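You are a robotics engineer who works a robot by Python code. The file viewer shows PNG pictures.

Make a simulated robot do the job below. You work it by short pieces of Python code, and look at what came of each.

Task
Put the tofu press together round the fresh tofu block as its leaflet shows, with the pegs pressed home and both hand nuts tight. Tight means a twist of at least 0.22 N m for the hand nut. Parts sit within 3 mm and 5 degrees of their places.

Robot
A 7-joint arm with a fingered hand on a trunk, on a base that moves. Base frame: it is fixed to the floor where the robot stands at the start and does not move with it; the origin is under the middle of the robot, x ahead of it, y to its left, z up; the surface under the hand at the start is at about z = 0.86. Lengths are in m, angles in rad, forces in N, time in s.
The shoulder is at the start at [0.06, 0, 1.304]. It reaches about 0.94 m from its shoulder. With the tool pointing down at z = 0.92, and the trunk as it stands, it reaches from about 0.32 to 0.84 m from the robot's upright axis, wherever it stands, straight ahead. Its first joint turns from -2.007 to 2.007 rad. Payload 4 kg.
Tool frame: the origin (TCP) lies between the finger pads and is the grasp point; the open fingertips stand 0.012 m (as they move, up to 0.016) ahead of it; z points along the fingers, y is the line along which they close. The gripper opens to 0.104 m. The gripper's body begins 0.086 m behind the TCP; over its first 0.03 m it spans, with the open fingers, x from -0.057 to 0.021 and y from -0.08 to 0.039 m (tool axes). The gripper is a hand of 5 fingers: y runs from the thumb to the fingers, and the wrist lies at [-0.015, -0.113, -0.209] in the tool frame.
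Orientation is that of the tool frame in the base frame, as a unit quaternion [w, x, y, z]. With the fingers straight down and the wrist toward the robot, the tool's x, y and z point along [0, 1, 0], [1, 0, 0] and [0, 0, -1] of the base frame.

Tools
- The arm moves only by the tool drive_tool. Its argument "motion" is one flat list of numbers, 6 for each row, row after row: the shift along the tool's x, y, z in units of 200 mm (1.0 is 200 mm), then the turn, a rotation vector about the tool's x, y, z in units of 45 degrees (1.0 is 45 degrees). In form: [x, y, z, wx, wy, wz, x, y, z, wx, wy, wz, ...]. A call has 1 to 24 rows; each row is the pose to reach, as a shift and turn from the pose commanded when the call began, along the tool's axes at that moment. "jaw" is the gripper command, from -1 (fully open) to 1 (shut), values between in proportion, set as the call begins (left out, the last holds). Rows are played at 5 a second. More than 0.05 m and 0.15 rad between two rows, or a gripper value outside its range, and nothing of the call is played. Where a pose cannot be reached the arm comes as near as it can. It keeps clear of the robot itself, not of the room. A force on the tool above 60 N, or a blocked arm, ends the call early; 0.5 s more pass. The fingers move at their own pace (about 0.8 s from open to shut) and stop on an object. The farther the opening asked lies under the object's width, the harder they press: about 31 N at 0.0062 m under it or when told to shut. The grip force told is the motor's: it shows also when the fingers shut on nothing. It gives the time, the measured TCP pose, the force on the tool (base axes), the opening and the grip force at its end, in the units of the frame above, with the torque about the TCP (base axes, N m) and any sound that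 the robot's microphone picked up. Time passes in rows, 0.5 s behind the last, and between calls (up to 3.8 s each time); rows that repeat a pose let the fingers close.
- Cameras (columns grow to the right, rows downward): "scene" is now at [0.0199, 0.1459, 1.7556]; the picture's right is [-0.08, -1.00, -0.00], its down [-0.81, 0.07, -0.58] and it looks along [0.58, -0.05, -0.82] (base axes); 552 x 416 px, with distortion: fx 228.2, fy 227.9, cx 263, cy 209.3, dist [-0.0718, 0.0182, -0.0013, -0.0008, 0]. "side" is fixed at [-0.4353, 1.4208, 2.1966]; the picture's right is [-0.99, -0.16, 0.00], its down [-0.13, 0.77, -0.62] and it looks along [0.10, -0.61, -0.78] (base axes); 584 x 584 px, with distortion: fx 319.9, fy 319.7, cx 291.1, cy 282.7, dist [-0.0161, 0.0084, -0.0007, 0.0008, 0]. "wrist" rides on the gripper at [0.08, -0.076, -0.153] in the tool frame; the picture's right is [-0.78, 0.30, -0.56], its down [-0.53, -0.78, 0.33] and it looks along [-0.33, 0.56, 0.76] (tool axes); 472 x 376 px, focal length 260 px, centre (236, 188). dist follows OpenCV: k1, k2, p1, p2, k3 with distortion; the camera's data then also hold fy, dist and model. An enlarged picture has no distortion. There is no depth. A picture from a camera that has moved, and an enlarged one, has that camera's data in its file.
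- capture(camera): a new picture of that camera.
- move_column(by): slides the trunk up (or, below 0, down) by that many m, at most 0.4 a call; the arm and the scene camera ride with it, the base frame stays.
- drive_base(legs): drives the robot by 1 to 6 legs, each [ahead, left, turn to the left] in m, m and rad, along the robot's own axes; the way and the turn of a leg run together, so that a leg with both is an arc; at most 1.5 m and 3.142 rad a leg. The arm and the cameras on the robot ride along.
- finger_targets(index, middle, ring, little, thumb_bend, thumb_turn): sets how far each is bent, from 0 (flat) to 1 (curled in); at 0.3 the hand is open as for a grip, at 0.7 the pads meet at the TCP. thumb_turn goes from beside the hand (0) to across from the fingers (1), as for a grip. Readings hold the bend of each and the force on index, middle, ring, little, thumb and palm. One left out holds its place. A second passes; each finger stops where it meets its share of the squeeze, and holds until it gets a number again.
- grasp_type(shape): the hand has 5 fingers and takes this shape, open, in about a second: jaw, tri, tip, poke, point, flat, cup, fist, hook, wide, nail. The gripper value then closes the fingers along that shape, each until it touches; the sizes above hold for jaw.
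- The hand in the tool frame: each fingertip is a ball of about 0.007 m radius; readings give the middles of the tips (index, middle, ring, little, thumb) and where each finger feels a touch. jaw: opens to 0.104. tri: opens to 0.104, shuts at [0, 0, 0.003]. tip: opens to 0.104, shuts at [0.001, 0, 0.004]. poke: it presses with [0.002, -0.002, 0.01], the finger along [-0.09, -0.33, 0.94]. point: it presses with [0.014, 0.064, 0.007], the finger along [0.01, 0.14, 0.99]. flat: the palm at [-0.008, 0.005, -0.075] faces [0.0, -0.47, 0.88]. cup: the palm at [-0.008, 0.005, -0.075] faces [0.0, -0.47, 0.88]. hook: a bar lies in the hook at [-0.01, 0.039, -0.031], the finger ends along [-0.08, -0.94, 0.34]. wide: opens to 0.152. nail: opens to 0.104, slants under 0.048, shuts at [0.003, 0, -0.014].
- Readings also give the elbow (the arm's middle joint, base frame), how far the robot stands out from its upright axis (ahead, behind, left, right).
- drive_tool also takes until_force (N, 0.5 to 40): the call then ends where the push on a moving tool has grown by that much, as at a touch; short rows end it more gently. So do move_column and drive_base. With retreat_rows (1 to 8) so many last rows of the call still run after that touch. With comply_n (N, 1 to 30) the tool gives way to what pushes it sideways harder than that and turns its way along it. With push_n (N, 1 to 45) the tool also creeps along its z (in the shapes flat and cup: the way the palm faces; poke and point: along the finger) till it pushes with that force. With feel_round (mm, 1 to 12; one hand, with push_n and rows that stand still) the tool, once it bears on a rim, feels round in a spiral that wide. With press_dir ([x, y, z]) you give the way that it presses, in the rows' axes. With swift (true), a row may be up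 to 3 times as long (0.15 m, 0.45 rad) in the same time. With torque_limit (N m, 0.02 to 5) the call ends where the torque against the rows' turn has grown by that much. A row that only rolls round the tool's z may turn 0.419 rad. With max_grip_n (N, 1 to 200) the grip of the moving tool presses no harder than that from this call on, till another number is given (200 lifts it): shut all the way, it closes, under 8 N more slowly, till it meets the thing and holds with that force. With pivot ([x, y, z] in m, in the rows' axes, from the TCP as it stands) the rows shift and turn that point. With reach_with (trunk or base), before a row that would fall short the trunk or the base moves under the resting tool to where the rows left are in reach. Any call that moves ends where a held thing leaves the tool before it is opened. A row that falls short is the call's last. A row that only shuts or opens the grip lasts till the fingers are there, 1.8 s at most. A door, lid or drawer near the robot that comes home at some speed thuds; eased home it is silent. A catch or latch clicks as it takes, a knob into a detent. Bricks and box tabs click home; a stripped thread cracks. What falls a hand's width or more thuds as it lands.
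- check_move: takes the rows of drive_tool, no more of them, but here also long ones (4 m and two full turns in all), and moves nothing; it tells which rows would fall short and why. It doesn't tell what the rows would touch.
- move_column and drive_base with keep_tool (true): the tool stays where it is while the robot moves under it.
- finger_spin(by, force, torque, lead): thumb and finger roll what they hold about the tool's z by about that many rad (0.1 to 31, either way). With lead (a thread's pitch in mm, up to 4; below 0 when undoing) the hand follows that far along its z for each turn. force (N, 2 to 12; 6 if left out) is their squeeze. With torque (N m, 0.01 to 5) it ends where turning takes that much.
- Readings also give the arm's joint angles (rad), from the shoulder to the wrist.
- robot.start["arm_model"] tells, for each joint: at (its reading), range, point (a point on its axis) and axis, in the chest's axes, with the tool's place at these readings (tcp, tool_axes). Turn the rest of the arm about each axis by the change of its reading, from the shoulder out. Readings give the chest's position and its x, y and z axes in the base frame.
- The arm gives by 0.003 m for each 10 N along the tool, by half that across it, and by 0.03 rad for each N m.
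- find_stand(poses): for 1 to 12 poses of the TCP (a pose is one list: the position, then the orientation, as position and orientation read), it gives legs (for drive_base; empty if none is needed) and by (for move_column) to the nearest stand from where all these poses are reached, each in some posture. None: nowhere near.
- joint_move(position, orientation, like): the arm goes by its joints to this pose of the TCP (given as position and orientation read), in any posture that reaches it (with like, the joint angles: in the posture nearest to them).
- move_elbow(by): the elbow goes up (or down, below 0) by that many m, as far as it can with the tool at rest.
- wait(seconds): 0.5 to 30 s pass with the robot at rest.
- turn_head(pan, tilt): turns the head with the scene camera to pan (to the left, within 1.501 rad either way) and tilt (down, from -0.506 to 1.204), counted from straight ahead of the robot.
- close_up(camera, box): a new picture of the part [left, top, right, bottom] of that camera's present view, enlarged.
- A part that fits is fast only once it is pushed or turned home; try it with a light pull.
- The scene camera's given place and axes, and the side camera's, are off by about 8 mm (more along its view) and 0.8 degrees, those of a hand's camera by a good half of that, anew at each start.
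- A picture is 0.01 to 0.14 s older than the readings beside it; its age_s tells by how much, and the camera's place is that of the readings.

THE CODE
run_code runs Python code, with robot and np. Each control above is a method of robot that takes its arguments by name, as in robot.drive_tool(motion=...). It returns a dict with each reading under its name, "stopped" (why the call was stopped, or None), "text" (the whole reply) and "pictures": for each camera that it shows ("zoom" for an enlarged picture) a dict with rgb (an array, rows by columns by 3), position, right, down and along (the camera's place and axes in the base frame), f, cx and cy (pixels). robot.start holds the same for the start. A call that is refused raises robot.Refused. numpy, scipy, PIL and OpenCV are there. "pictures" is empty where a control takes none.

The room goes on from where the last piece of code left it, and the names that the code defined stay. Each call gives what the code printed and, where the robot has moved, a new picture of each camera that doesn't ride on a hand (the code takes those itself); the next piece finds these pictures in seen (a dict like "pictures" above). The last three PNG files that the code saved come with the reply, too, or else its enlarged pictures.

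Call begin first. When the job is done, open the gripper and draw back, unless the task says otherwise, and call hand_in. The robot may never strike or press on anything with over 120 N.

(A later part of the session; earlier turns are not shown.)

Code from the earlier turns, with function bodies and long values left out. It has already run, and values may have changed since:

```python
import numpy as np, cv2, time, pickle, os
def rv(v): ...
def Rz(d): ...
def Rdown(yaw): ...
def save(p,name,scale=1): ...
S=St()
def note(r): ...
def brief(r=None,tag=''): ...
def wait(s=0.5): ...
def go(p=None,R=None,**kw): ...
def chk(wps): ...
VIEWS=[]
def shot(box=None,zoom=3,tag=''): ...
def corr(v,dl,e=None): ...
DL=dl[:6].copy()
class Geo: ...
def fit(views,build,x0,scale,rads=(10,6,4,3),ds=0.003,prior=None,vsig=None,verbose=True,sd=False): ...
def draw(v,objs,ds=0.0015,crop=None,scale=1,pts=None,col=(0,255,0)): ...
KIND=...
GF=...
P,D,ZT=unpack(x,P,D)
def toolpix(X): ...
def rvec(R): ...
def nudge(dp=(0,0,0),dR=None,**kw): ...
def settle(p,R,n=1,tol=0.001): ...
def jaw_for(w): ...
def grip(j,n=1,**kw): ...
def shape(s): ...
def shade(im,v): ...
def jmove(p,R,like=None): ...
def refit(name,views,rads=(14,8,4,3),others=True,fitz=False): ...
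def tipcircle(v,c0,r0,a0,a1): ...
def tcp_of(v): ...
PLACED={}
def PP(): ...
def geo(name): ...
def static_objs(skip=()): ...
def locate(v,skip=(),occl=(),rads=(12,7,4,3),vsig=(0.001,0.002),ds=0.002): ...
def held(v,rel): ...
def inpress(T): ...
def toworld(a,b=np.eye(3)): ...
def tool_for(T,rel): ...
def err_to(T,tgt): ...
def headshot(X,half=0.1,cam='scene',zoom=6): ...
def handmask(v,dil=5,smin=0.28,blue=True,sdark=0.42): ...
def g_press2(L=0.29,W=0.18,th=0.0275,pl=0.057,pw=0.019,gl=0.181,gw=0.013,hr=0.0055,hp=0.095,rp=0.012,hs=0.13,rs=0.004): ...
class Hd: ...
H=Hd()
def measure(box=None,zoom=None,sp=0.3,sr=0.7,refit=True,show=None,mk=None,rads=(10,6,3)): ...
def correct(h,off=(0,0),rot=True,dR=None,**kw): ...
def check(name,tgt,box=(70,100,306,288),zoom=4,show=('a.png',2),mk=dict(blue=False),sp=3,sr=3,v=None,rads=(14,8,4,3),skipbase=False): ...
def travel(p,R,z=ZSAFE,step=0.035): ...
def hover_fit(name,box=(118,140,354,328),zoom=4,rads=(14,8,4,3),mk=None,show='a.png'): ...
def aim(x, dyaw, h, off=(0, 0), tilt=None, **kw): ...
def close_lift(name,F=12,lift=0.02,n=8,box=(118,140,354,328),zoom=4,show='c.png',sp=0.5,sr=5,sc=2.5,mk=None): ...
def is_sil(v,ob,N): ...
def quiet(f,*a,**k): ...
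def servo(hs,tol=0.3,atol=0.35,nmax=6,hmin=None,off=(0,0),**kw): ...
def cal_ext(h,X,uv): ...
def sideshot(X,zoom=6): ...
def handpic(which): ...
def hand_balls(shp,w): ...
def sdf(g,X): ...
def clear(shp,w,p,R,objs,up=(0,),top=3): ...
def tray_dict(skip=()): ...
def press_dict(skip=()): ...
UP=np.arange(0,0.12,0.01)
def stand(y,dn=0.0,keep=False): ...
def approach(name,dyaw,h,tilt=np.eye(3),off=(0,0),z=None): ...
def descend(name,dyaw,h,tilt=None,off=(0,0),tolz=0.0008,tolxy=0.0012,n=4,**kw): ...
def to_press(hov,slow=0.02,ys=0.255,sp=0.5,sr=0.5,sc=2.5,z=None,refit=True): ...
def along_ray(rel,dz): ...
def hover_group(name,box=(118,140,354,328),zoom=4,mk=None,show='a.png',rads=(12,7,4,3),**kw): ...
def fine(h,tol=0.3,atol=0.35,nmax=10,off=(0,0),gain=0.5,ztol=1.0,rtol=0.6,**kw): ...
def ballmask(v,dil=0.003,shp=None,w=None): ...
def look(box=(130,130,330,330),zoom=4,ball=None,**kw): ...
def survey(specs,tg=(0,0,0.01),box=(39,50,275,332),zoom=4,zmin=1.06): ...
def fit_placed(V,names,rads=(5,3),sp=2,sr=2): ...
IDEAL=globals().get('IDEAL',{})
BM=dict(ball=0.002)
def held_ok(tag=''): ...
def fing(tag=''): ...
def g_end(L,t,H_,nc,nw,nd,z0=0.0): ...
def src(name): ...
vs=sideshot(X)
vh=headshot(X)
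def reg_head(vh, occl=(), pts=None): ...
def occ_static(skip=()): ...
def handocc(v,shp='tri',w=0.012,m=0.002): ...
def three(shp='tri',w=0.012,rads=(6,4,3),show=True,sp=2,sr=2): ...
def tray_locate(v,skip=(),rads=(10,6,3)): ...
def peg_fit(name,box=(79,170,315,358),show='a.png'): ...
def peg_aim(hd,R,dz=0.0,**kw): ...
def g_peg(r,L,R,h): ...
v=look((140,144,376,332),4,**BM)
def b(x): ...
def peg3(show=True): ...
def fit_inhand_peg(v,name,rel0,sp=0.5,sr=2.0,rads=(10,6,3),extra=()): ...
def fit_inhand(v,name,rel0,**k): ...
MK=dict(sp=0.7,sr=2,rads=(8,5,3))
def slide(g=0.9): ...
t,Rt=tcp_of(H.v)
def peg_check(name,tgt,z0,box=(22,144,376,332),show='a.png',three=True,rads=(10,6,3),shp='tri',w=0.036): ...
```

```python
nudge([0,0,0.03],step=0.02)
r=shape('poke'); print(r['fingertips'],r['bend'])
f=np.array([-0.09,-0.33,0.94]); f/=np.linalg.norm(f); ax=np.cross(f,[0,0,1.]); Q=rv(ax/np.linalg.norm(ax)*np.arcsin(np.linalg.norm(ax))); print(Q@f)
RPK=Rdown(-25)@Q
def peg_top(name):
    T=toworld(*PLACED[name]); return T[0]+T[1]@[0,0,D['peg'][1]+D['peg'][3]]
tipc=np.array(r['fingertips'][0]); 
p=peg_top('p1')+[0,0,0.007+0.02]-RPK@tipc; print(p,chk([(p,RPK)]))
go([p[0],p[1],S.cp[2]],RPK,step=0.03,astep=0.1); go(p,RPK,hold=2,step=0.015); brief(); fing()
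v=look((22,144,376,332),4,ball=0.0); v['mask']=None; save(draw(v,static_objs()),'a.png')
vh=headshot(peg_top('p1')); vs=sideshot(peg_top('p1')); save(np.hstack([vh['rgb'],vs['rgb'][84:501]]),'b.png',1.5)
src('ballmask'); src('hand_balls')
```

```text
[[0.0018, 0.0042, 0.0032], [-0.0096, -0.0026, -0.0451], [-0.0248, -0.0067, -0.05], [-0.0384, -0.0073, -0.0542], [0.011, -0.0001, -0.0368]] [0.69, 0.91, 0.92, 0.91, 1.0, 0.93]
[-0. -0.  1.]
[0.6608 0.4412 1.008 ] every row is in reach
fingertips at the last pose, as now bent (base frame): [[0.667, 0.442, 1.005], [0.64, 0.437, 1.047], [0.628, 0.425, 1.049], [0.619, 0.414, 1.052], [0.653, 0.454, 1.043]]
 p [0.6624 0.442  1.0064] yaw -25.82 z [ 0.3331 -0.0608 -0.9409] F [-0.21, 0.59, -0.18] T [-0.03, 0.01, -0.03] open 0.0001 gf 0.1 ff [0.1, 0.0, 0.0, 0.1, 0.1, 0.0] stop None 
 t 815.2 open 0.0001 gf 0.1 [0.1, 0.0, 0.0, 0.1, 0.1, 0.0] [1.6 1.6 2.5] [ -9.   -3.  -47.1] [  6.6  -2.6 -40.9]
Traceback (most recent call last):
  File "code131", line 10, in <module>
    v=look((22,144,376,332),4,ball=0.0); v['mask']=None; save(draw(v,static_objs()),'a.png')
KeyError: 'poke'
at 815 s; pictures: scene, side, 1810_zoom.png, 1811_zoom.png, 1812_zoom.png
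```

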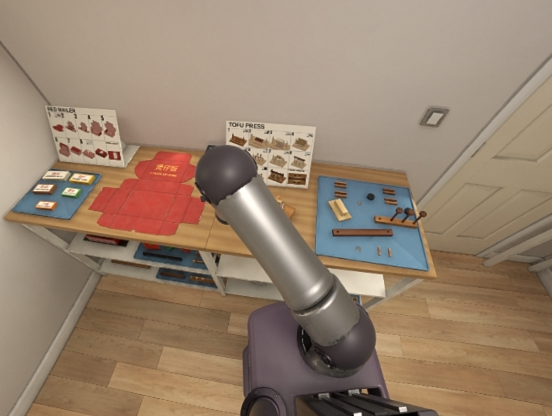

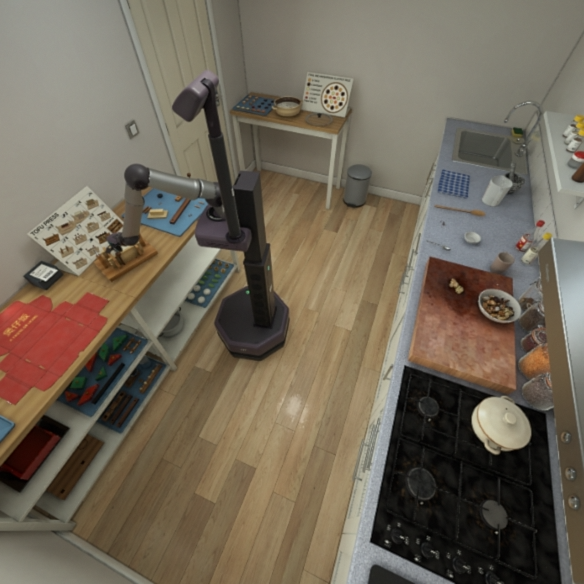

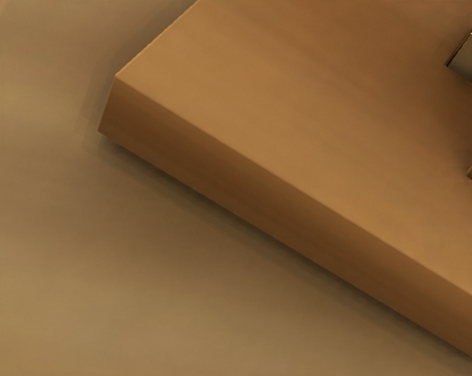

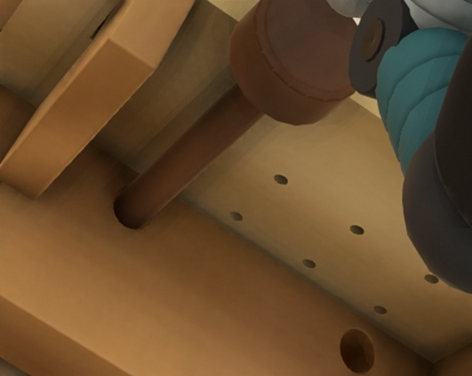

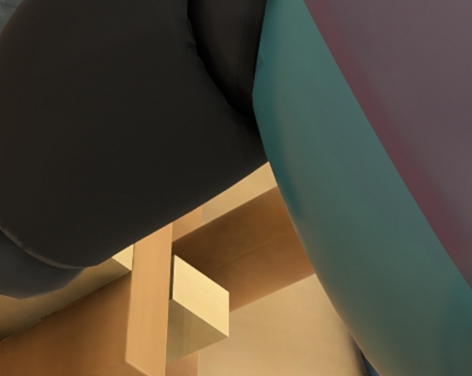

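```python
def rawlook(box=(22,144,376,332),zoom=4):
    v=corr(shot(list(box),zoom),DL); VIEWS.pop(); v['mask']=None; return v
v=rawlook(); t,Rt=tcp_of(v); save(draw(v,static_objs(),pts=t+np.array(S.last['fingertips'])@Rt.T),'a.png'); print(v['cx'],v['cy'],v['f'])
vs=sideshot(peg_top('p1')); save(vs,'b.png',1.3)
```

```text
855.5 175.5 1041.0
at 815 s; pictures: a.png, b.png
```

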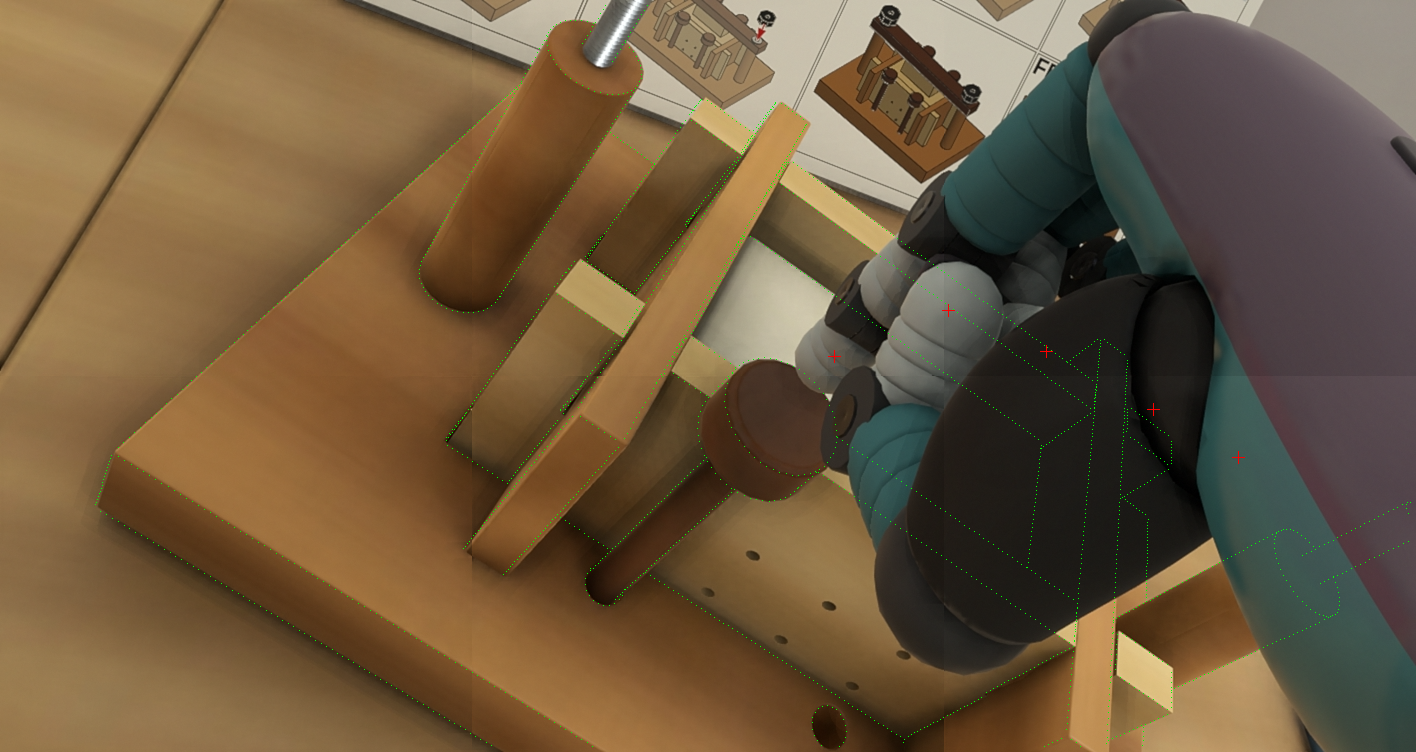

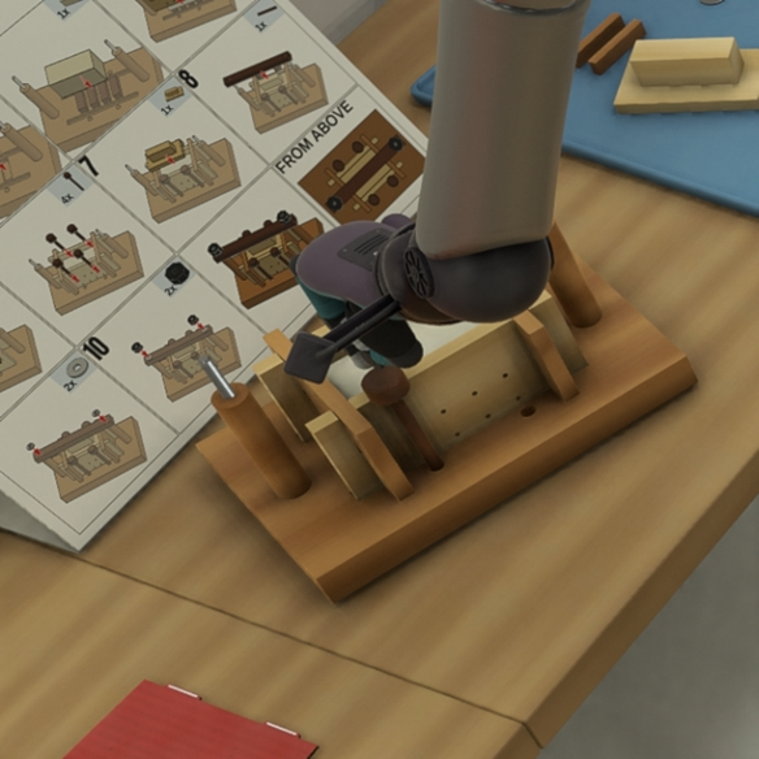

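```python
POKE=np.array([(790,355),(822,312),(835,285),(865,255),(897,235),(915,190),(945,170),(1085,35),(1120,0),(1120,-600),(1900,-600),(1900,1000),(1400,1000),(1290,752),(1215,545),(1040,650),(965,680),(900,655),(870,590),(872,550),(845,480),(818,450),(825,400),(795,385)],float)
look0=look
def look(box=(130,130,330,330),zoom=4,**kw):
    if S.last['shape']=='poke':
        v=rawlook(box,zoom); Pp=(POKE-[855.5,175.5])/1041*v['f']+[v['cx'],v['cy']]; m=np.zeros(v['rgb'].shape[:2],np.uint8); cv2.fillPoly(m,[Pp.round().astype(np.int32)],1)
        v['mask']=cv2.dilate(m,np.ones((15,15),np.uint8))>0; return v
    return look0(box,zoom,**kw)
def poke_aim(name,gap,R):
    v=look((22,144,376,332),4); vl=quiet(locate,v); t,Rt=tcp_of(vl); tip=t+Rt@np.array([0.0017,0.003,0.003]); want=peg_top(name)+[0,0,0.007+gap]
    print('  tip off',((tip-want)*1000).round(1)); return nudge(want-tip,step=0.004,hold=1)
poke_aim('p1',0.004,RPK); poke_aim('p1',0.004,RPK)
def pk(name,**k): return peg_check(name,PLACED[name][0],PLACED[name][0][2],three=False,**k)
r=nudge([0,0,-0.012],step=0.0008,until_force=10); wait(0.5); brief(); fing(); PLACED['p1']=pk('p1')
r=nudge([0,0,-0.010],step=0.0008,until_force=10); wait(0.5); brief(); fing(); PLACED['p1']=pk('p1')
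```

```text
tip off [ 0.8  3.7 13.8]
  tip off [-0.6 -1.  -0.4]
 p [0.662  0.4403 0.9907] yaw -25.74 z [ 0.3404 -0.0606 -0.9383] F [0.07, 0.29, -0.31] T [0.02, 0.0, -0.01] open 0.0001 gf 0.1 ff [0.0, 0.1, 0.0, 0.1, 0.0, 0.1] stop None 
 t 821.1 open 0.0001 gf 0.1 [0.0, 0.1, 0.0, 0.1, 0.0, 0.1] [ 3.4 -2.   2.4] [ -9.   -3.  -47.1] [  6.2  -3.3 -40.9]
  PEG p1 tip [ -0.09   0.21 -11.42] tilt [0.97 0.03] head underside [36.36 54.2  74.4 ] sd z 0.43
 p [0.6611 0.4375 0.9845] yaw -25.74 z [ 0.3404 -0.0606 -0.9383] F [0.0, -0.4, 1.04] T [0.02, 0.02, -0.03] open 0.0001 gf 0.1 ff [0.8, 0.0, 0.0, 0.1, 0.0, 0.0] stop None 
 t 825.0 open 0.0001 gf 0.1 [0.8, 0.0, 0.0, 0.1, 0.0, 0.0] [ 3.5 -1.1  2.1] [ -9.   -3.  -47.1] [  5.6  -2.3 -40.6]
  PEG p1 tip [ -0.11  -0.01 -14.4 ] tilt [ 1.76 -0.07] head underside [36.1 53.  71.4] sd z 0.39
at 825 s; pictures: scene, side, a.png
```

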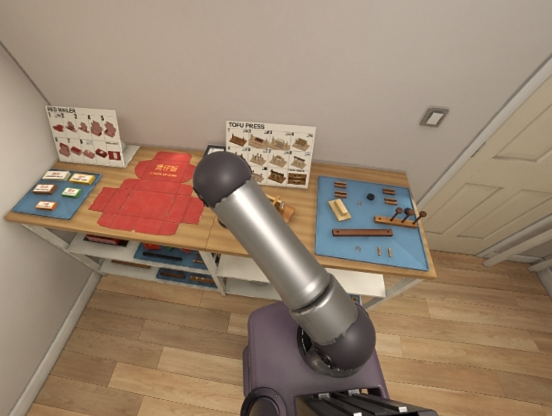

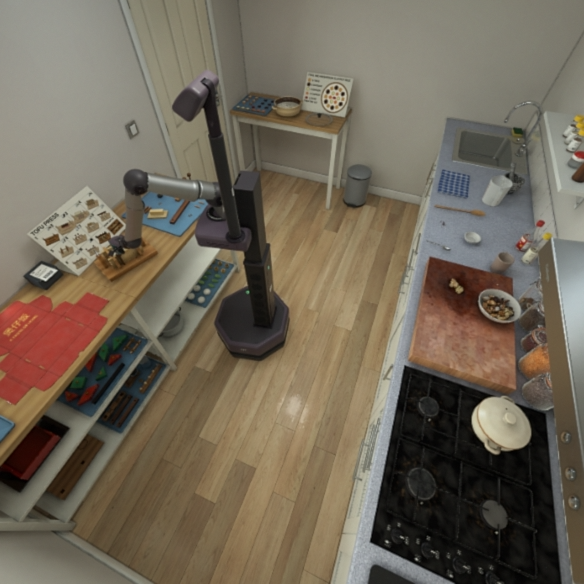

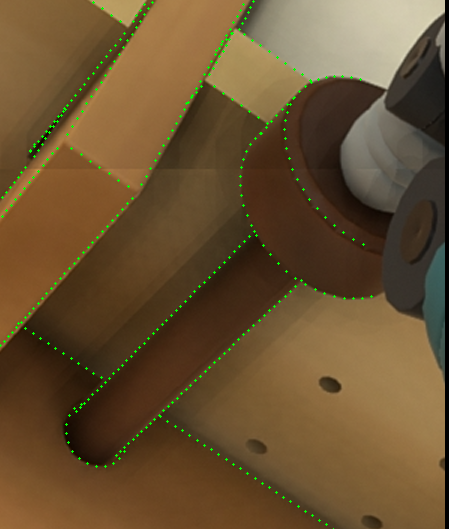

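```python
r=nudge([0,0,-0.016],step=0.0008,until_force=22); brief(); print(r['text'][:300]); wait(0.5); brief(); fing(); PLACED['p1']=pk('p1')
```

```text
p [0.6615 0.4397 0.9848] yaw -25.79 z [ 0.347  -0.0607 -0.9359] F [-0.9, 0.3, 3.0] T [0.05, 0.0, -0.01] open 0.0001 gf 0.1 ff [2.9, 0.0, 0.1, 0.0, 0.1, 0.0] stop stopped in row 17: the force on the tool changed by as much as was asked; the commanded pose now lies on the row's line, as far along as the tool got 
t: 828.9
position: [0.6615, 0.4397, 0.9848]
orientation: [0.121, 0.829, 0.53, 0.132]
ft_force: [-0.9, 0.3, 3.0]
ft_torque: [0.05, 0.0, -0.01]
opening: 0.0001
gripper_force: 0.1
shape: poke
bend: [0.69, 0.93, 0.95, 0.96, 1.0, 1.0]
finger forces: [2.9, 0.0, 0.1, 0.0, 0.1, 0.0]
fingertips: [[0.002, 0.0
 p [0.6604 0.4395 0.9845] yaw -25.75 z [ 0.3429 -0.0612 -0.9374] F [-0.54, 0.26, 2.76] T [-0.01, -0.03, 0.03] open 0.0001 gf 0.0 ff [3.5, 0.0, 0.1, 0.1, 0.1, 0.0] stop None 
 t 829.4 open 0.0001 gf 0.0 [3.5, 0.0, 0.1, 0.1, 0.1, 0.0] [1.4 3.8 4.8] [ -9.   -3.  -47.1] [  7.3  -3.  -40.6]
  PEG p1 tip [ -0.14  -0.24 -14.86] tilt [2.76 0.37] head underside [36.62 51.26 70.87] sd z 0.35
at 829 s; pictures: scene, side, a.png
```

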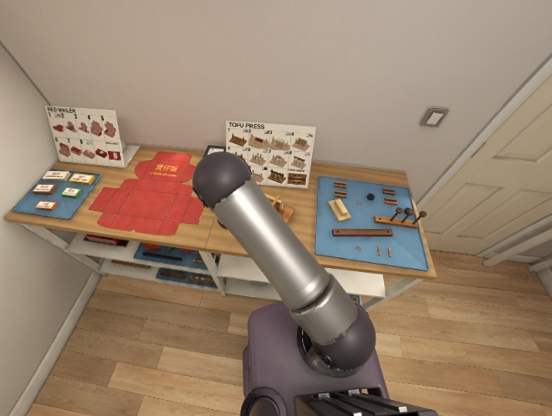

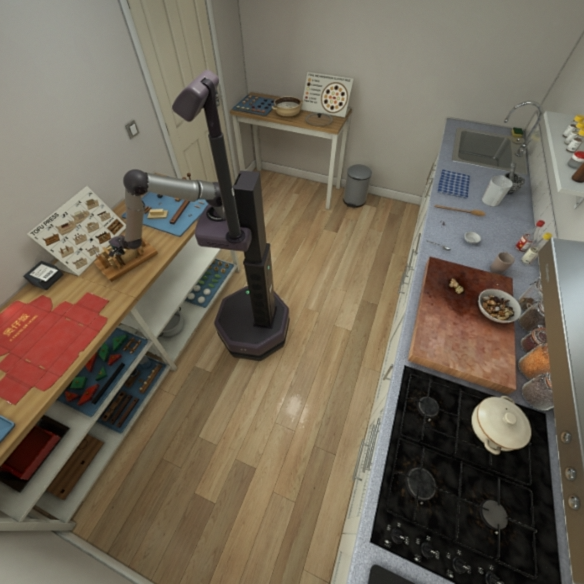

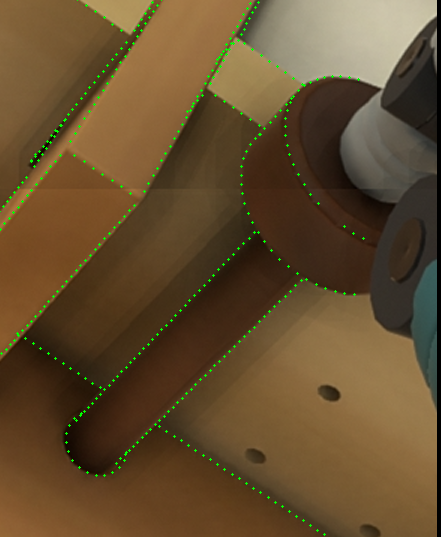

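```python
r=nudge([0,0,0.012],step=0.002,hold=2); brief(); fing(); PLACED['p1']=pk('p1')
r=nudge([0,0,0.03],step=0.01,hold=2); PLACED['p1']=pk('p1')
```

```text
p [0.66   0.4404 0.9937] yaw -25.80 z [ 0.3401 -0.0608 -0.9384] F [0.14, 0.13, 0.37] T [0.03, 0.0, -0.01] open 0.0001 gf 0.1 ff [0.1, 0.0, 0.0, 0.0, 0.0, 0.0] stop None 
 t 831.1 open 0.0001 gf 0.1 [0.1, 0.0, 0.0, 0.0, 0.0, 0.0] [3.  0.8 3.1] [ -9.   -3.  -47.1] [  7.3  -3.  -40.6]
  PEG p1 tip [ -0.04  -0.12 -14.69] tilt [2.46 0.35] head underside [36.55 51.6  71.06] sd z 0.33
  PEG p1 tip [  0.12   0.2  -14.58] tilt [2.41 0.23] head underside [36.49 51.87 71.18] sd z 0.27
at 832 s; pictures: scene, side, a.png
```

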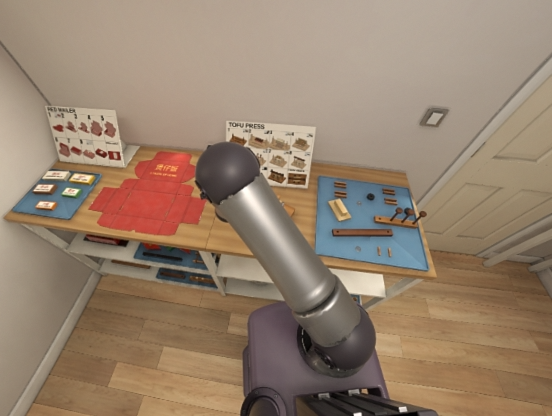

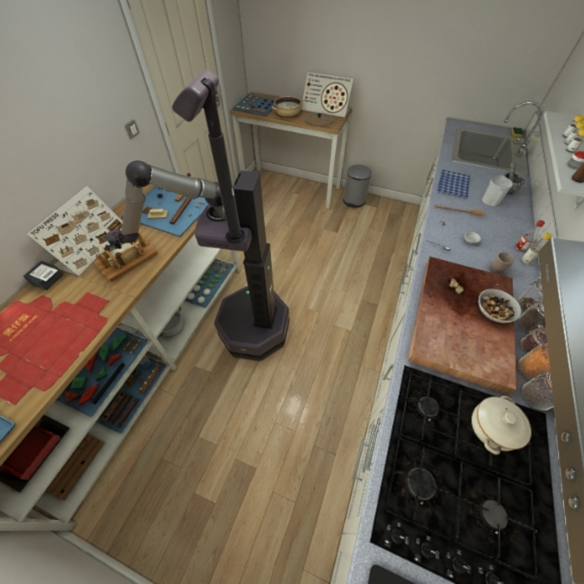

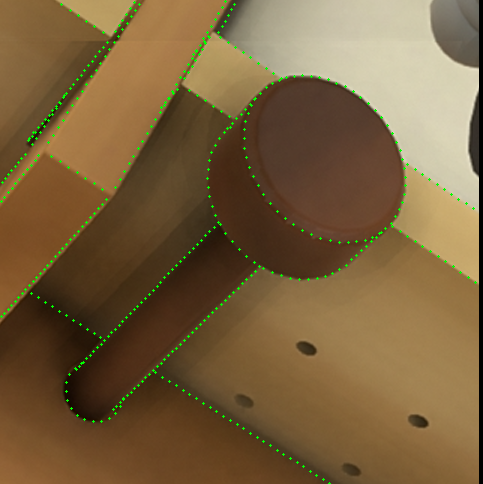

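```python
def poke_aim(name,gap,off=(0,0)):
    v=look((22,144,376,332),4); vl=quiet(locate,v); t,Rt=tcp_of(vl); tip=t+Rt@np.array([0.0025,0.0,0.003]); want=peg_top(name)+[0,0,0.007+gap]+PP()[1]@[off[0],off[1],0]
    print('  tip off',((tip-want)*1000).round(1)); return nudge(want-tip,step=0.006,hold=1)
def head_err(name):
    a,b=PLACED[name]; h=a+b@[0,0,D['peg'][1]+0.005]; return h[:2]-IDEAL[name][0][:2]
IDEAL['p1']=(np.array([0.036,0.055,-0.0158]),np.eye(3))
poke_aim('p1',0.004); poke_aim('p1',0.003)
r=nudge([0,0,-0.008],step=0.0008,until_force=3); brief()
r=nudge([0,0,-0.003],step=0.001,hold=3); brief(); PLACED['p1']=pk('p1')
for i in range(3):
    e=head_err('p1'); 
    if np.abs(e).max()<0.0006: break
    r=nudge(PP()[1]@np.r_[-e,0],step=0.001,hold=3); brief(); fing(); PLACED['p1']=pk('p1')
```

```text
tip off [-4.6  4.5 35.7]
  tip off [0.  0.4 2.2]
 p [0.6671 0.4336 0.9846] yaw -25.74 z [ 0.3404 -0.0606 -0.9383] F [0.2, -0.2, 1.8] T [0.02, 0.02, 0.02] open 0.0001 gf 0.0 ff [0.9, 0.0, 0.1, 0.0, 0.1, 0.1] stop stopped in row 6: the force on the tool changed by as much as was asked; the commanded pose now lies on the row's line, as far along as the tool got 
 p [0.6675 0.4333 0.9842] yaw -25.81 z [ 0.3426 -0.0613 -0.9375] F [-0.82, 0.05, 8.16] T [-0.03, -0.04, 0.01] open 0.0001 gf 0.1 ff [7.7, 0.0, 0.0, 0.0, 0.0, 0.1] stop None 
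  PEG p1 tip [ -0.05  -0.11 -14.6 ] tilt [2.48 0.25] head underside [36.47 51.65 71.15] sd z 0.31
 p [0.6636 0.4363 0.984 ] yaw -25.92 z [ 0.3427 -0.0617 -0.9374] F [0.01, -0.96, 5.89] T [0.02, -0.07, 0.0] open 0.0001 gf 0.0 ff [6.7, 0.0, 0.0, 0.0, 0.0, 0.1] stop None 
 t 839.1 open 0.0001 gf 0.0 [6.7, 0.0, 0.0, 0.0, 0.0, 0.1] [1.6 3.1 3.9] [ -9.   -3.  -47.1] [  7.3  -3.  -40.6]
  PEG p1 tip [ -0.05  -0.16 -15.  ] tilt [1.63 0.37] head underside [36.6  52.77 70.79] sd z 0.33
 p [0.6604 0.4366 0.9838] yaw -25.92 z [ 0.3427 -0.0617 -0.9374] F [0.68, -0.43, 5.66] T [-0.02, -0.04, 0.0] open 0.0001 gf 0.1 ff [5.9, 0.1, 0.0, 0.1, 0.1, 0.0] stop None 
 t 840.4 open 0.0001 gf 0.1 [5.9, 0.1, 0.0, 0.1, 0.1, 0.0] [ 1.9 -0.1  2.4] [ -9.   -3.  -47.1] [  7.3  -3.  -40.6]
  PEG p1 tip [  0.23   0.14 -15.37] tilt [-0.89  0.12] head underside [36.46 56.69 70.46] sd z 0.37
 p [0.6623 0.4377 0.9834] yaw -25.81 z [ 0.3426 -0.0613 -0.9375] F [1.16, -0.03, 6.75] T [-0.01, -0.03, 0.02] open 0.0001 gf 0.0 ff [5.7, 0.1, 0.0, 0.0, 0.0, 0.0] stop None 
 t 841.8 open 0.0001 gf 0.0 [5.7, 0.1, 0.0, 0.0, 0.0, 0.0] [ 3.4 -2.2  2.4] [ -9.   -3.  -47.1] [  6.4  -3.1 -41.8]
  PEG p1 tip [  0.05   0.09 -15.25] tilt [-0.96  0.05] head underside [36.39 56.9  70.57] sd z 0.38
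at 842 s; pictures: scene, side, a.png
```

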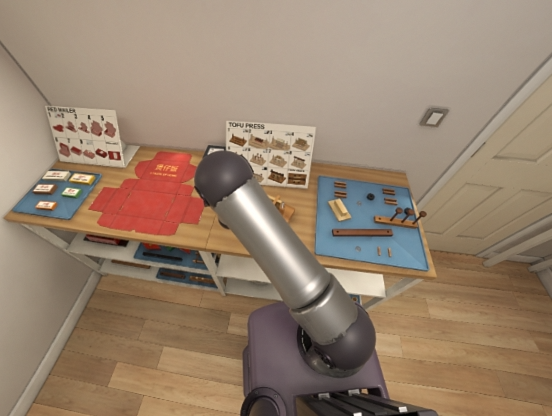

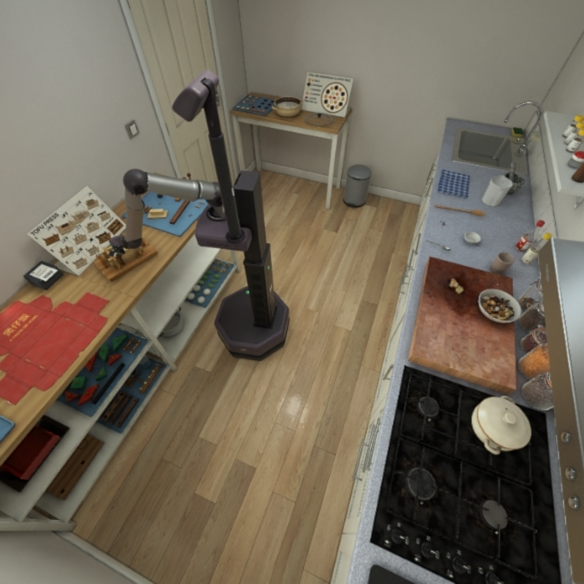

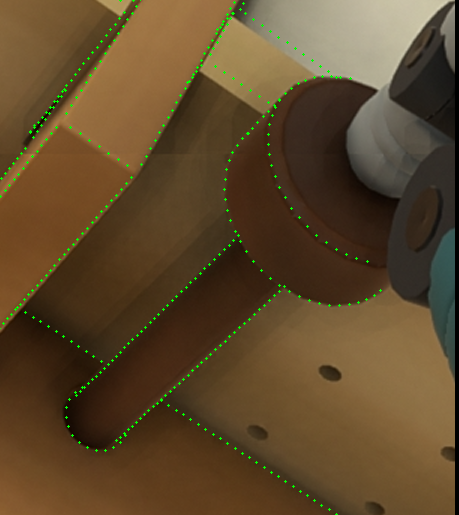

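```python
def wall_check(names,v=None,rads=(12,7,4,3),upd=True):
    v=v or H.v
    for n in names:
        T0=toworld(*PLACED[n]); g=geo(n); oc=occ_static((n,))
        b=lambda x:[(g,(T0[0]+x[:3],rv(np.radians(x[3:]))@T0[1]))]+oc
        x,_=fit([v],b,np.zeros(6),[0.001]*3+[1]*3,rads=rads,ds=0.0015,prior=[0.4,0.4,0.3,2,2,0.5],verbose=False)
        T=b(x)[0][1]; e=err_to(T,IDEAL[n]); print('  ',n,'mm',e[0].round(2),'deg',e[1].round(2))
        if upd: PLACED[n]=inpress(T)
wall_check(['l2','e2','l1'],upd=False)
for i in range(4):
    e=head_err('p1')
    if np.abs(e).max()<0.0007: break
    r=nudge(PP()[1]@np.r_[-e*0.7,0],step=0.001,hold=3); brief(); fing(); PLACED['p1']=pk('p1'); wall_check(['l2'],upd=False)
```

```text
l2 mm [ 0.09 -0.27  0.32] deg [-1.68  0.19  0.  ]
   e2 mm [-0.29  0.35 -0.  ] deg [-0.07  0.07  0.  ]
   l1 mm [-0.15 -0.26  0.05] deg [-0.14  0.24 -0.1 ]
 p [0.6623 0.4378 0.9839] yaw -25.75 z [ 0.3429 -0.0612 -0.9374] F [-0.26, 0.92, 6.54] T [0.03, -0.02, -0.01] open 0.0001 gf 0.1 ff [7.8, 0.0, 0.0, 0.1, 0.1, 0.1] stop None 
 t 842.9 open 0.0001 gf 0.1 [7.8, 0.0, 0.0, 0.1, 0.1, 0.1] [ 2.1 -0.5  3. ] [ -9.   -3.  -47.1] [  6.4  -3.1 -41.8]
  PEG p1 tip [  0.01   0.11 -15.35] tilt [-0.58  0.05] head underside [36.41 56.43 70.48] sd z 0.36
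   l2 mm [ 0.08 -0.24  0.3 ] deg [-1.39  0.19 -0.01]
 p [0.662  0.4355 0.9838] yaw -25.66 z [ 0.3418 -0.0592 -0.9379] F [-0.09, 1.91, 5.87] T [0.04, -0.06, 0.04] open 0.0001 gf 0.1 ff [5.5, 0.1, 0.0, 0.1, 0.0, 0.1] stop None 
 t 844.1 open 0.0001 gf 0.1 [5.5, 0.1, 0.0, 0.1, 0.0, 0.1] [2.4 1.2 2.6] [ -9.   -3.  -47.1] [  6.9  -2.8 -41.6]
  PEG p1 tip [ -0.03  -0.02 -15.06] tilt [ 0.47 -0.01] head underside [36.3  54.84 70.78] sd z 0.34
   l2 mm [ 0.07 -0.22  0.27] deg [-0.23  0.18 -0.01]
at 844 s; pictures: scene, side, a.png
```

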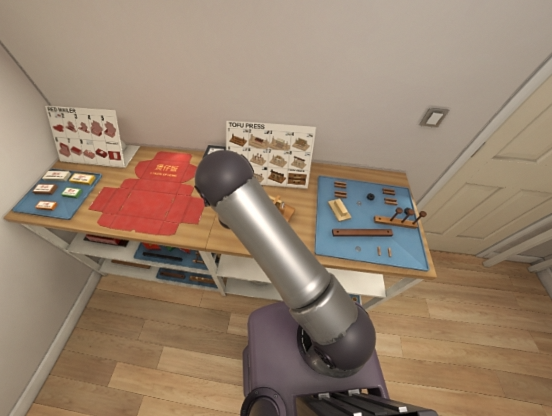

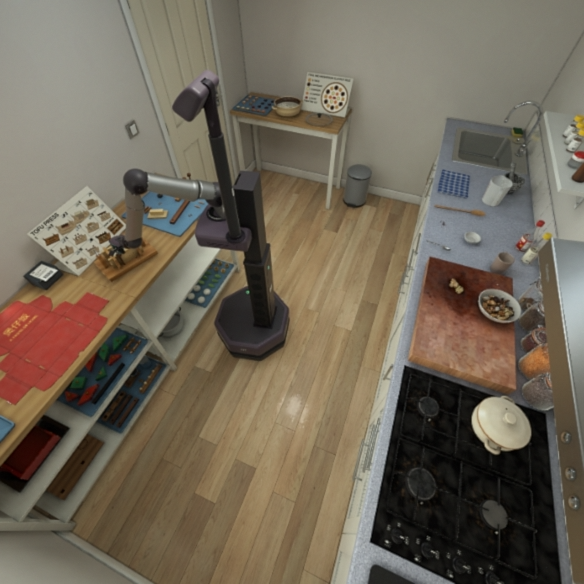

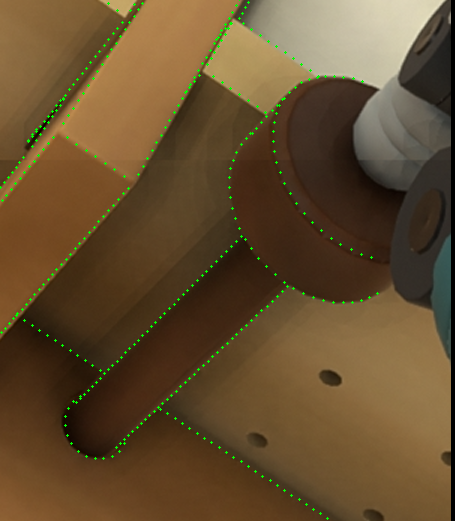

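```python
r=nudge([0,0,0.010],step=0.002,hold=1); r=nudge([0,0,0.035],step=0.012,hold=2); PLACED['p1']=pk('p1'); wall_check(['l2','e2','l1'],upd=False)
```

```text
PEG p1 tip [  0.21   0.19 -14.78] tilt [ 0.58 -0.21] head underside [36.2  54.87 71.05] sd z 0.28
   l2 mm [ 0.07 -0.19  0.41] deg [-0.16  0.12 -0.06]
   e2 mm [-0.3   0.29  0.13] deg [ 0.05  0.01 -0.06]
   l1 mm [-0.16 -0.33  0.09] deg [-0.16  0.18 -0.11]
at 847 s; pictures: scene, side, a.png
```

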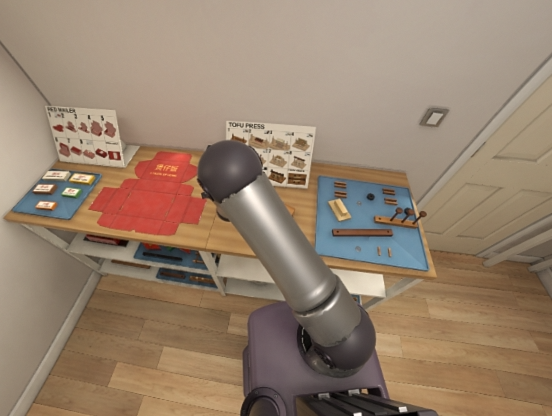

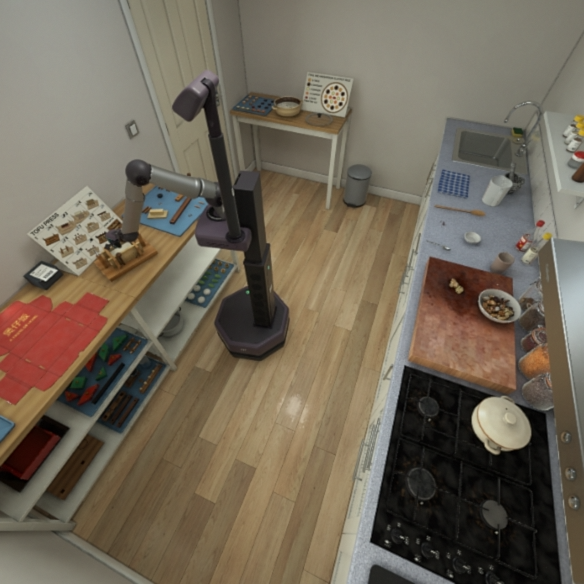

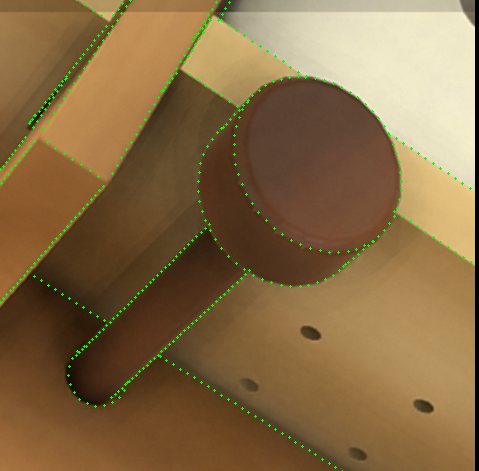

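```python
D['peg_rack']=np.array([0.0049,0.0913,0.0138,0.011]); GF['peg_rack']=lambda r,L,R,h: (lambda g:(g.add_cyl(0,0,r,0,L,top=False,bot=False),g.add_cyl(0,0,R,L,L+h),g)[-1])(Geo())
for k in ('p2','p3','p4'): KIND[k]='peg_rack'
def to_rack(name,ys,yaw=-14.34):
    go([S.cp[0],S.cp[1],1.14],step=0.035)
    if S.last['shape']!='tri': shape('tri')
    go([0.66,0.25,1.17],Rdown(-14),step=0.035,jaw=jaw_for(0.055))
    r=note(robot.move_elbow(by=0.15))
    stand(ys); R=Rdown(yaw); p=np.array([P[name][0],P[name][1],ZT+0.1003]); travel(p,R,1.12)
    print(clear('tri',0.055,p,R,tray_dict(),UP,top=3)); go(p+[0,0,0.06],hold=1,step=0.02)
    return R
def pick_peg(name,R):
    hd=quiet(peg_fit,name); peg_aim(hd,R,0.015,step=0.01)
    for i in range(4):
        hd=quiet(peg_fit,name); t,Rt=tcp_of(H.v); e=Rt.T@(hd-t)-[0,-0.0008,0.0035]
        if np.abs(e[:2]).max()<0.0009 and abs(e[2])<0.0007: break
        peg_aim(hd,R,0.0)
    assert np.abs(e).max()<0.0015,e
    r=grip(1,n=8,max_grip_n=18); fing()
    r=nudge([0,0,0.03],step=0.003,until_force=8); brief(); assert not r['stopped']
    KIND[name]='peg'; H.name=name; H.rel=(np.array([0.0008,-0.0015,0.0946+e[2]]),np.diag([1.,-1,-1]))
    v=look((140,144,376,332),4,**BM); H.v=v; H.rel=fit_inhand(v,name,H.rel,sp=1.5,sr=2.5,rads=(14,8,4,3)); print(H.rel[0],H.rel[1][:,2])
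    save(draw(v,[(geo(name),held(v,H.rel))],scale=1.5,crop=[0]),'b.png'); P.pop(name)
R=to_rack('p2',0.02); pick_peg('p2',R)
```

```text
base at [0.0016, 0.0194, 1.2836]
[(13.4, 'p2', 'thumb'), (27.3, 'p3', 'ring'), (55.2, 'p4', 'little')]
  tray corr [[-1.02 -0.35  0.16 -0.57 -0.48  0.7 ]]
  peg [ 0.587  -0.2219  1.0204  0.4552] head [ 0.5878 -0.2237  0.9628] head in tool [-5.81 -0.98 62.28]
  tray corr [[ 0.19 -0.15 -0.28 -0.39  0.22 -0.86]]
  peg [ 0.5866 -0.2214  1.2995  0.679 ] head [ 0.5878 -0.2236  0.9628] head in tool [-1.03  0.77 18.36]
  tray corr [[-0.48 -0.6   1.07 -0.93 -0.63 -0.6 ]]
  peg [ 0.5869 -0.2219  1.0727  0.5633] head [ 0.5879 -0.2237  0.9628] head in tool [ 1.88 -1.69  3.97]
  tray corr [[ 0.08  0.26  1.32 -1.33 -0.91 -0.53]]
  peg [ 0.5886 -0.2248 -0.6873 -0.4442] head [ 0.5878 -0.2236  0.9628] head in tool [ 0.03 -1.29  3.08]
 t 864.8 open 0.0195 gf 18.4 [8.5, 8.6, 0.1, 0.0, 15.7, 0.0] [ 9.2 17.1  3.7] [-8.6 15.5  4.1] [ -0.4 -19.    3.5]
 p [ 0.5861 -0.2257  0.9944] yaw -13.90 z [ 0.0003  0.0028 -1.    ] F [-0.2, -0.5, -0.4] T [0.0, -0.03, 0.0] open 0.0195 gf 18.0 ff [10.1, 9.0, 0.0, 0.0, 17.1, 0.0] stop None 
  fit: n 260 median px 0.34 in 1px 0.96
  in hand change mm [ 1.34 -1.05  0.01] deg [-0.46  1.39]
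[-0.0011 -0.0019  0.0941] [ 0.0136  0.0216 -0.9997]
at 867 s; pictures: scene, side, a.png, b.png
```

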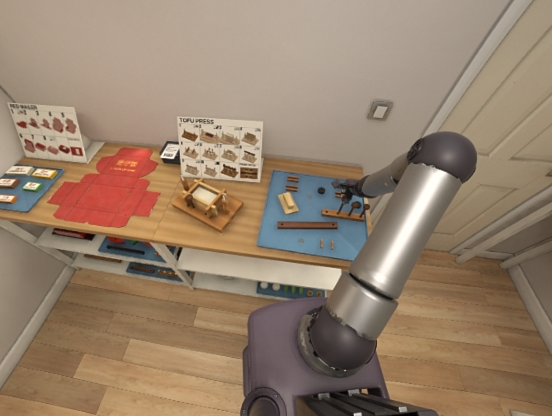

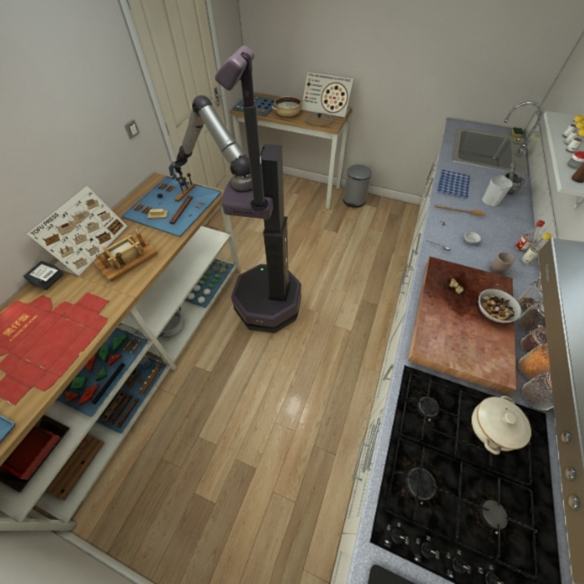

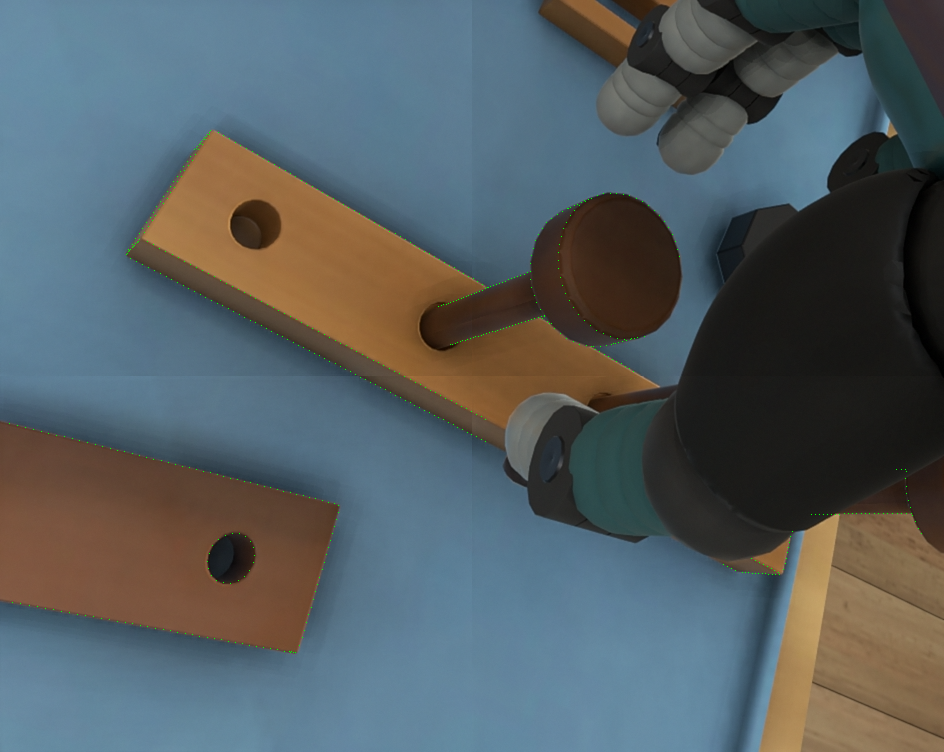

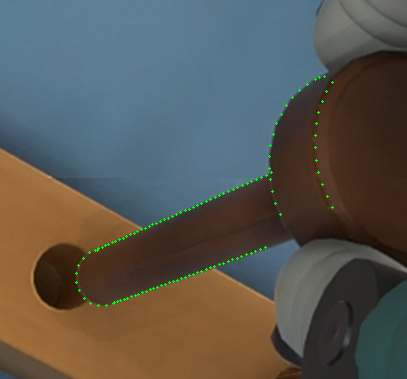

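```python
def peg_hover(hole,yaw,ys=0.255,dn=0.0):
    r=go([S.cp[0],S.cp[1],1.15],step=0.02,hold=1); held_ok()
    stand(ys,dn); sg=np.sign(hole[1])
    R=Rdown(yaw); p=toworld((hole[0],hole[1]+sg*0.004,0.085+0.0946))[0]
    travel(p,R,1.15); go(p,R,hold=1,step=0.02); brief(); print(S.last['joint angles'])
    H.box=(22,144,376,332); H.zoom=4; H.mk=BM
    Rp=PP()[1].T@S.cR@H.rel[1]; H.tgt=(np.array([hole[0],hole[1],0.0]),Rz(np.degrees(np.arctan2(Rp[1,0],Rp[0,0]))))
    quiet(measure,refit=True,sp=1,sr=2,rads=(12,7,4,3))
    correct(0.03,off=(0,sg*0.002),step=0.008); quiet(measure,refit=True,sp=1,sr=2,rads=(10,6,3))
def showpeg(n='b.png'): save(draw(H.v,static_objs()+[(geo(H.name),H.T)],crop=[len(static_objs())],scale=2),n)
peg_hover((-0.036,0.055),35)
correct(0.005,step=0.004); quiet(measure,refit=True,**MK)
ok=fine(0.0035,tol=0.35,atol=5,rtol=0.7,refit=True,nmax=8,**MK); print(ok); showpeg()
```

```text
p [ 0.5879 -0.2264  1.1479] yaw -13.81 z [ 0.0003  0.0028 -1.    ] F [0.2, 0.8, -0.3] T [0.0, 0.0, 0.03] open 0.0195 gf 18.3 ff [10.2, 9.3, 0.0, 0.0, 17.0, 0.0] stop None 
  base at [0.0567, 0.2537, 1.284]
 p [0.6208 0.3838 1.0699] yaw 34.82 z [-0.0035  0.0019 -1.    ] F [0.0, 0.8, -0.7] T [-0.02, 0.03, 0.02] open 0.0188 gf 17.5 ff [10.1, 9.3, 0.0, 0.1, 15.4, 0.1] stop None 
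[0.559, 0.887, 0.888, 1.847, 1.791, -0.26, -2.555]
  in hand change mm [-0.06 -0.22  0.01] deg [-0.03 -0.83]
  PART err mm [-1.02  2.86 84.33] deg [-0.86  1.02 -0.21] | tcp [0.6216 0.385  1.0694] cmd [0.6214 0.3843 1.0705]
  in hand change mm [ 0.34 -0.18 -0.  ] deg [-0.05  0.  ]
  PART err mm [ 0.17  0.64 30.47] deg [-0.29  0.33  0.28] | tcp [0.6239 0.3835 1.0156] cmd [0.6229 0.3825 1.0162]
  in hand change mm [-0.09 -0.06 -0.  ] deg [0.27 0.22]
  PART err mm [0.57 0.16 4.13] deg [ 0.39 -0.03 -0.24] | tcp [0.6252 0.3825 0.9892] cmd [0.6234 0.3813 0.9908]
  in hand change mm [ 0.24 -0.36 -0.  ] deg [0.1  0.22]
  PART err mm [-0.27  0.36  4.05] deg [ 0.6  -0.02 -0.2 ] | tcp [0.6246 0.3821 0.9892] cmd [0.6233 0.381  0.9908]
  in hand change mm [ 0. -0. -0.] deg [ 0.01 -0.02]
  PART err mm [-0.25 -0.27  4.51] deg [ 0.25 -0.2  -0.21] | tcp [0.6245 0.3818 0.9896] cmd [0.6231 0.3813 0.9908]
True
at 881 s; pictures: scene, side, b.png
```

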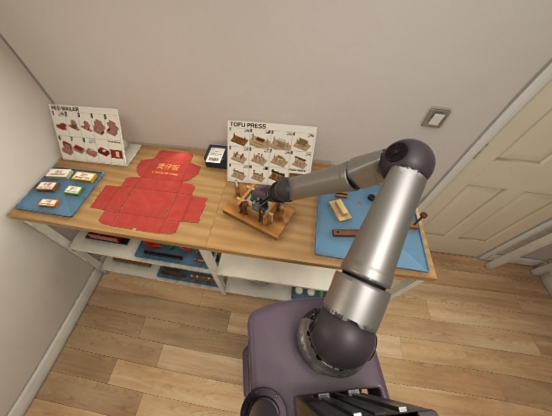

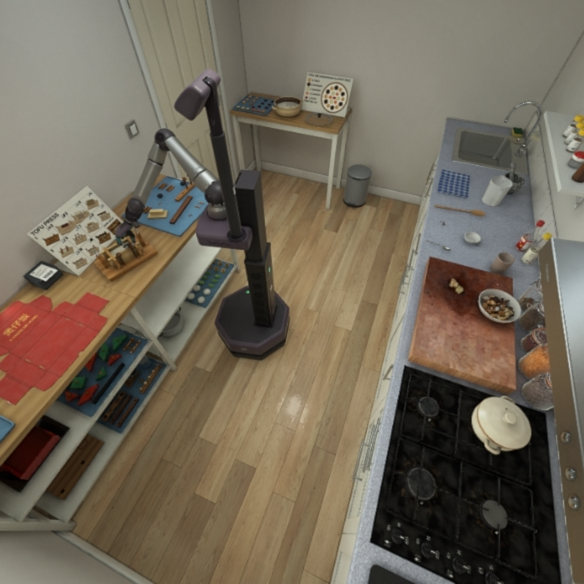

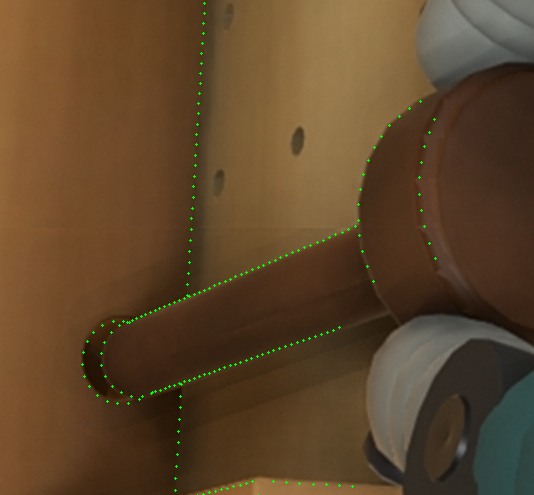

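```python
def peg_enter(n=5,refit=True):
    for i in range(n):
        dz=H.e[0][2]/1000+0.006
        r=nudge([0,0,-dz],step=0.0007,until_force=3.5); wait(0.5); brief(); quiet(measure,refit=False)
        if H.e[0][2]<-3: return True
        quiet(measure,refit=refit,**MK); e=H.e[0]; d=PP()[1]@np.array([-e[0],-e[1],0])*0.9/1000
        r=nudge(d,step=0.0005,hold=1); quiet(measure,refit=refit,**MK); brief()
    return False
ok=peg_enter(); print(ok); showpeg()
```

```text
p [0.6236 0.3804 0.9811] yaw 34.96 z [ 0.004   0.025  -0.9997] F [0.59, 0.27, 3.25] T [0.0, -0.01, 0.0] open 0.0188 gf 18.3 ff [9.4, 7.7, 0.0, 0.0, 15.6, 0.0] stop None 
  PART err mm [ 0.23  0.68 -4.32] deg [ 0.13 -0.28 -0.2 ] | tcp [0.6237 0.3828 0.9808] cmd [0.6231 0.3813 0.9803]
True
at 885 s; pictures: scene, side, b.png
```

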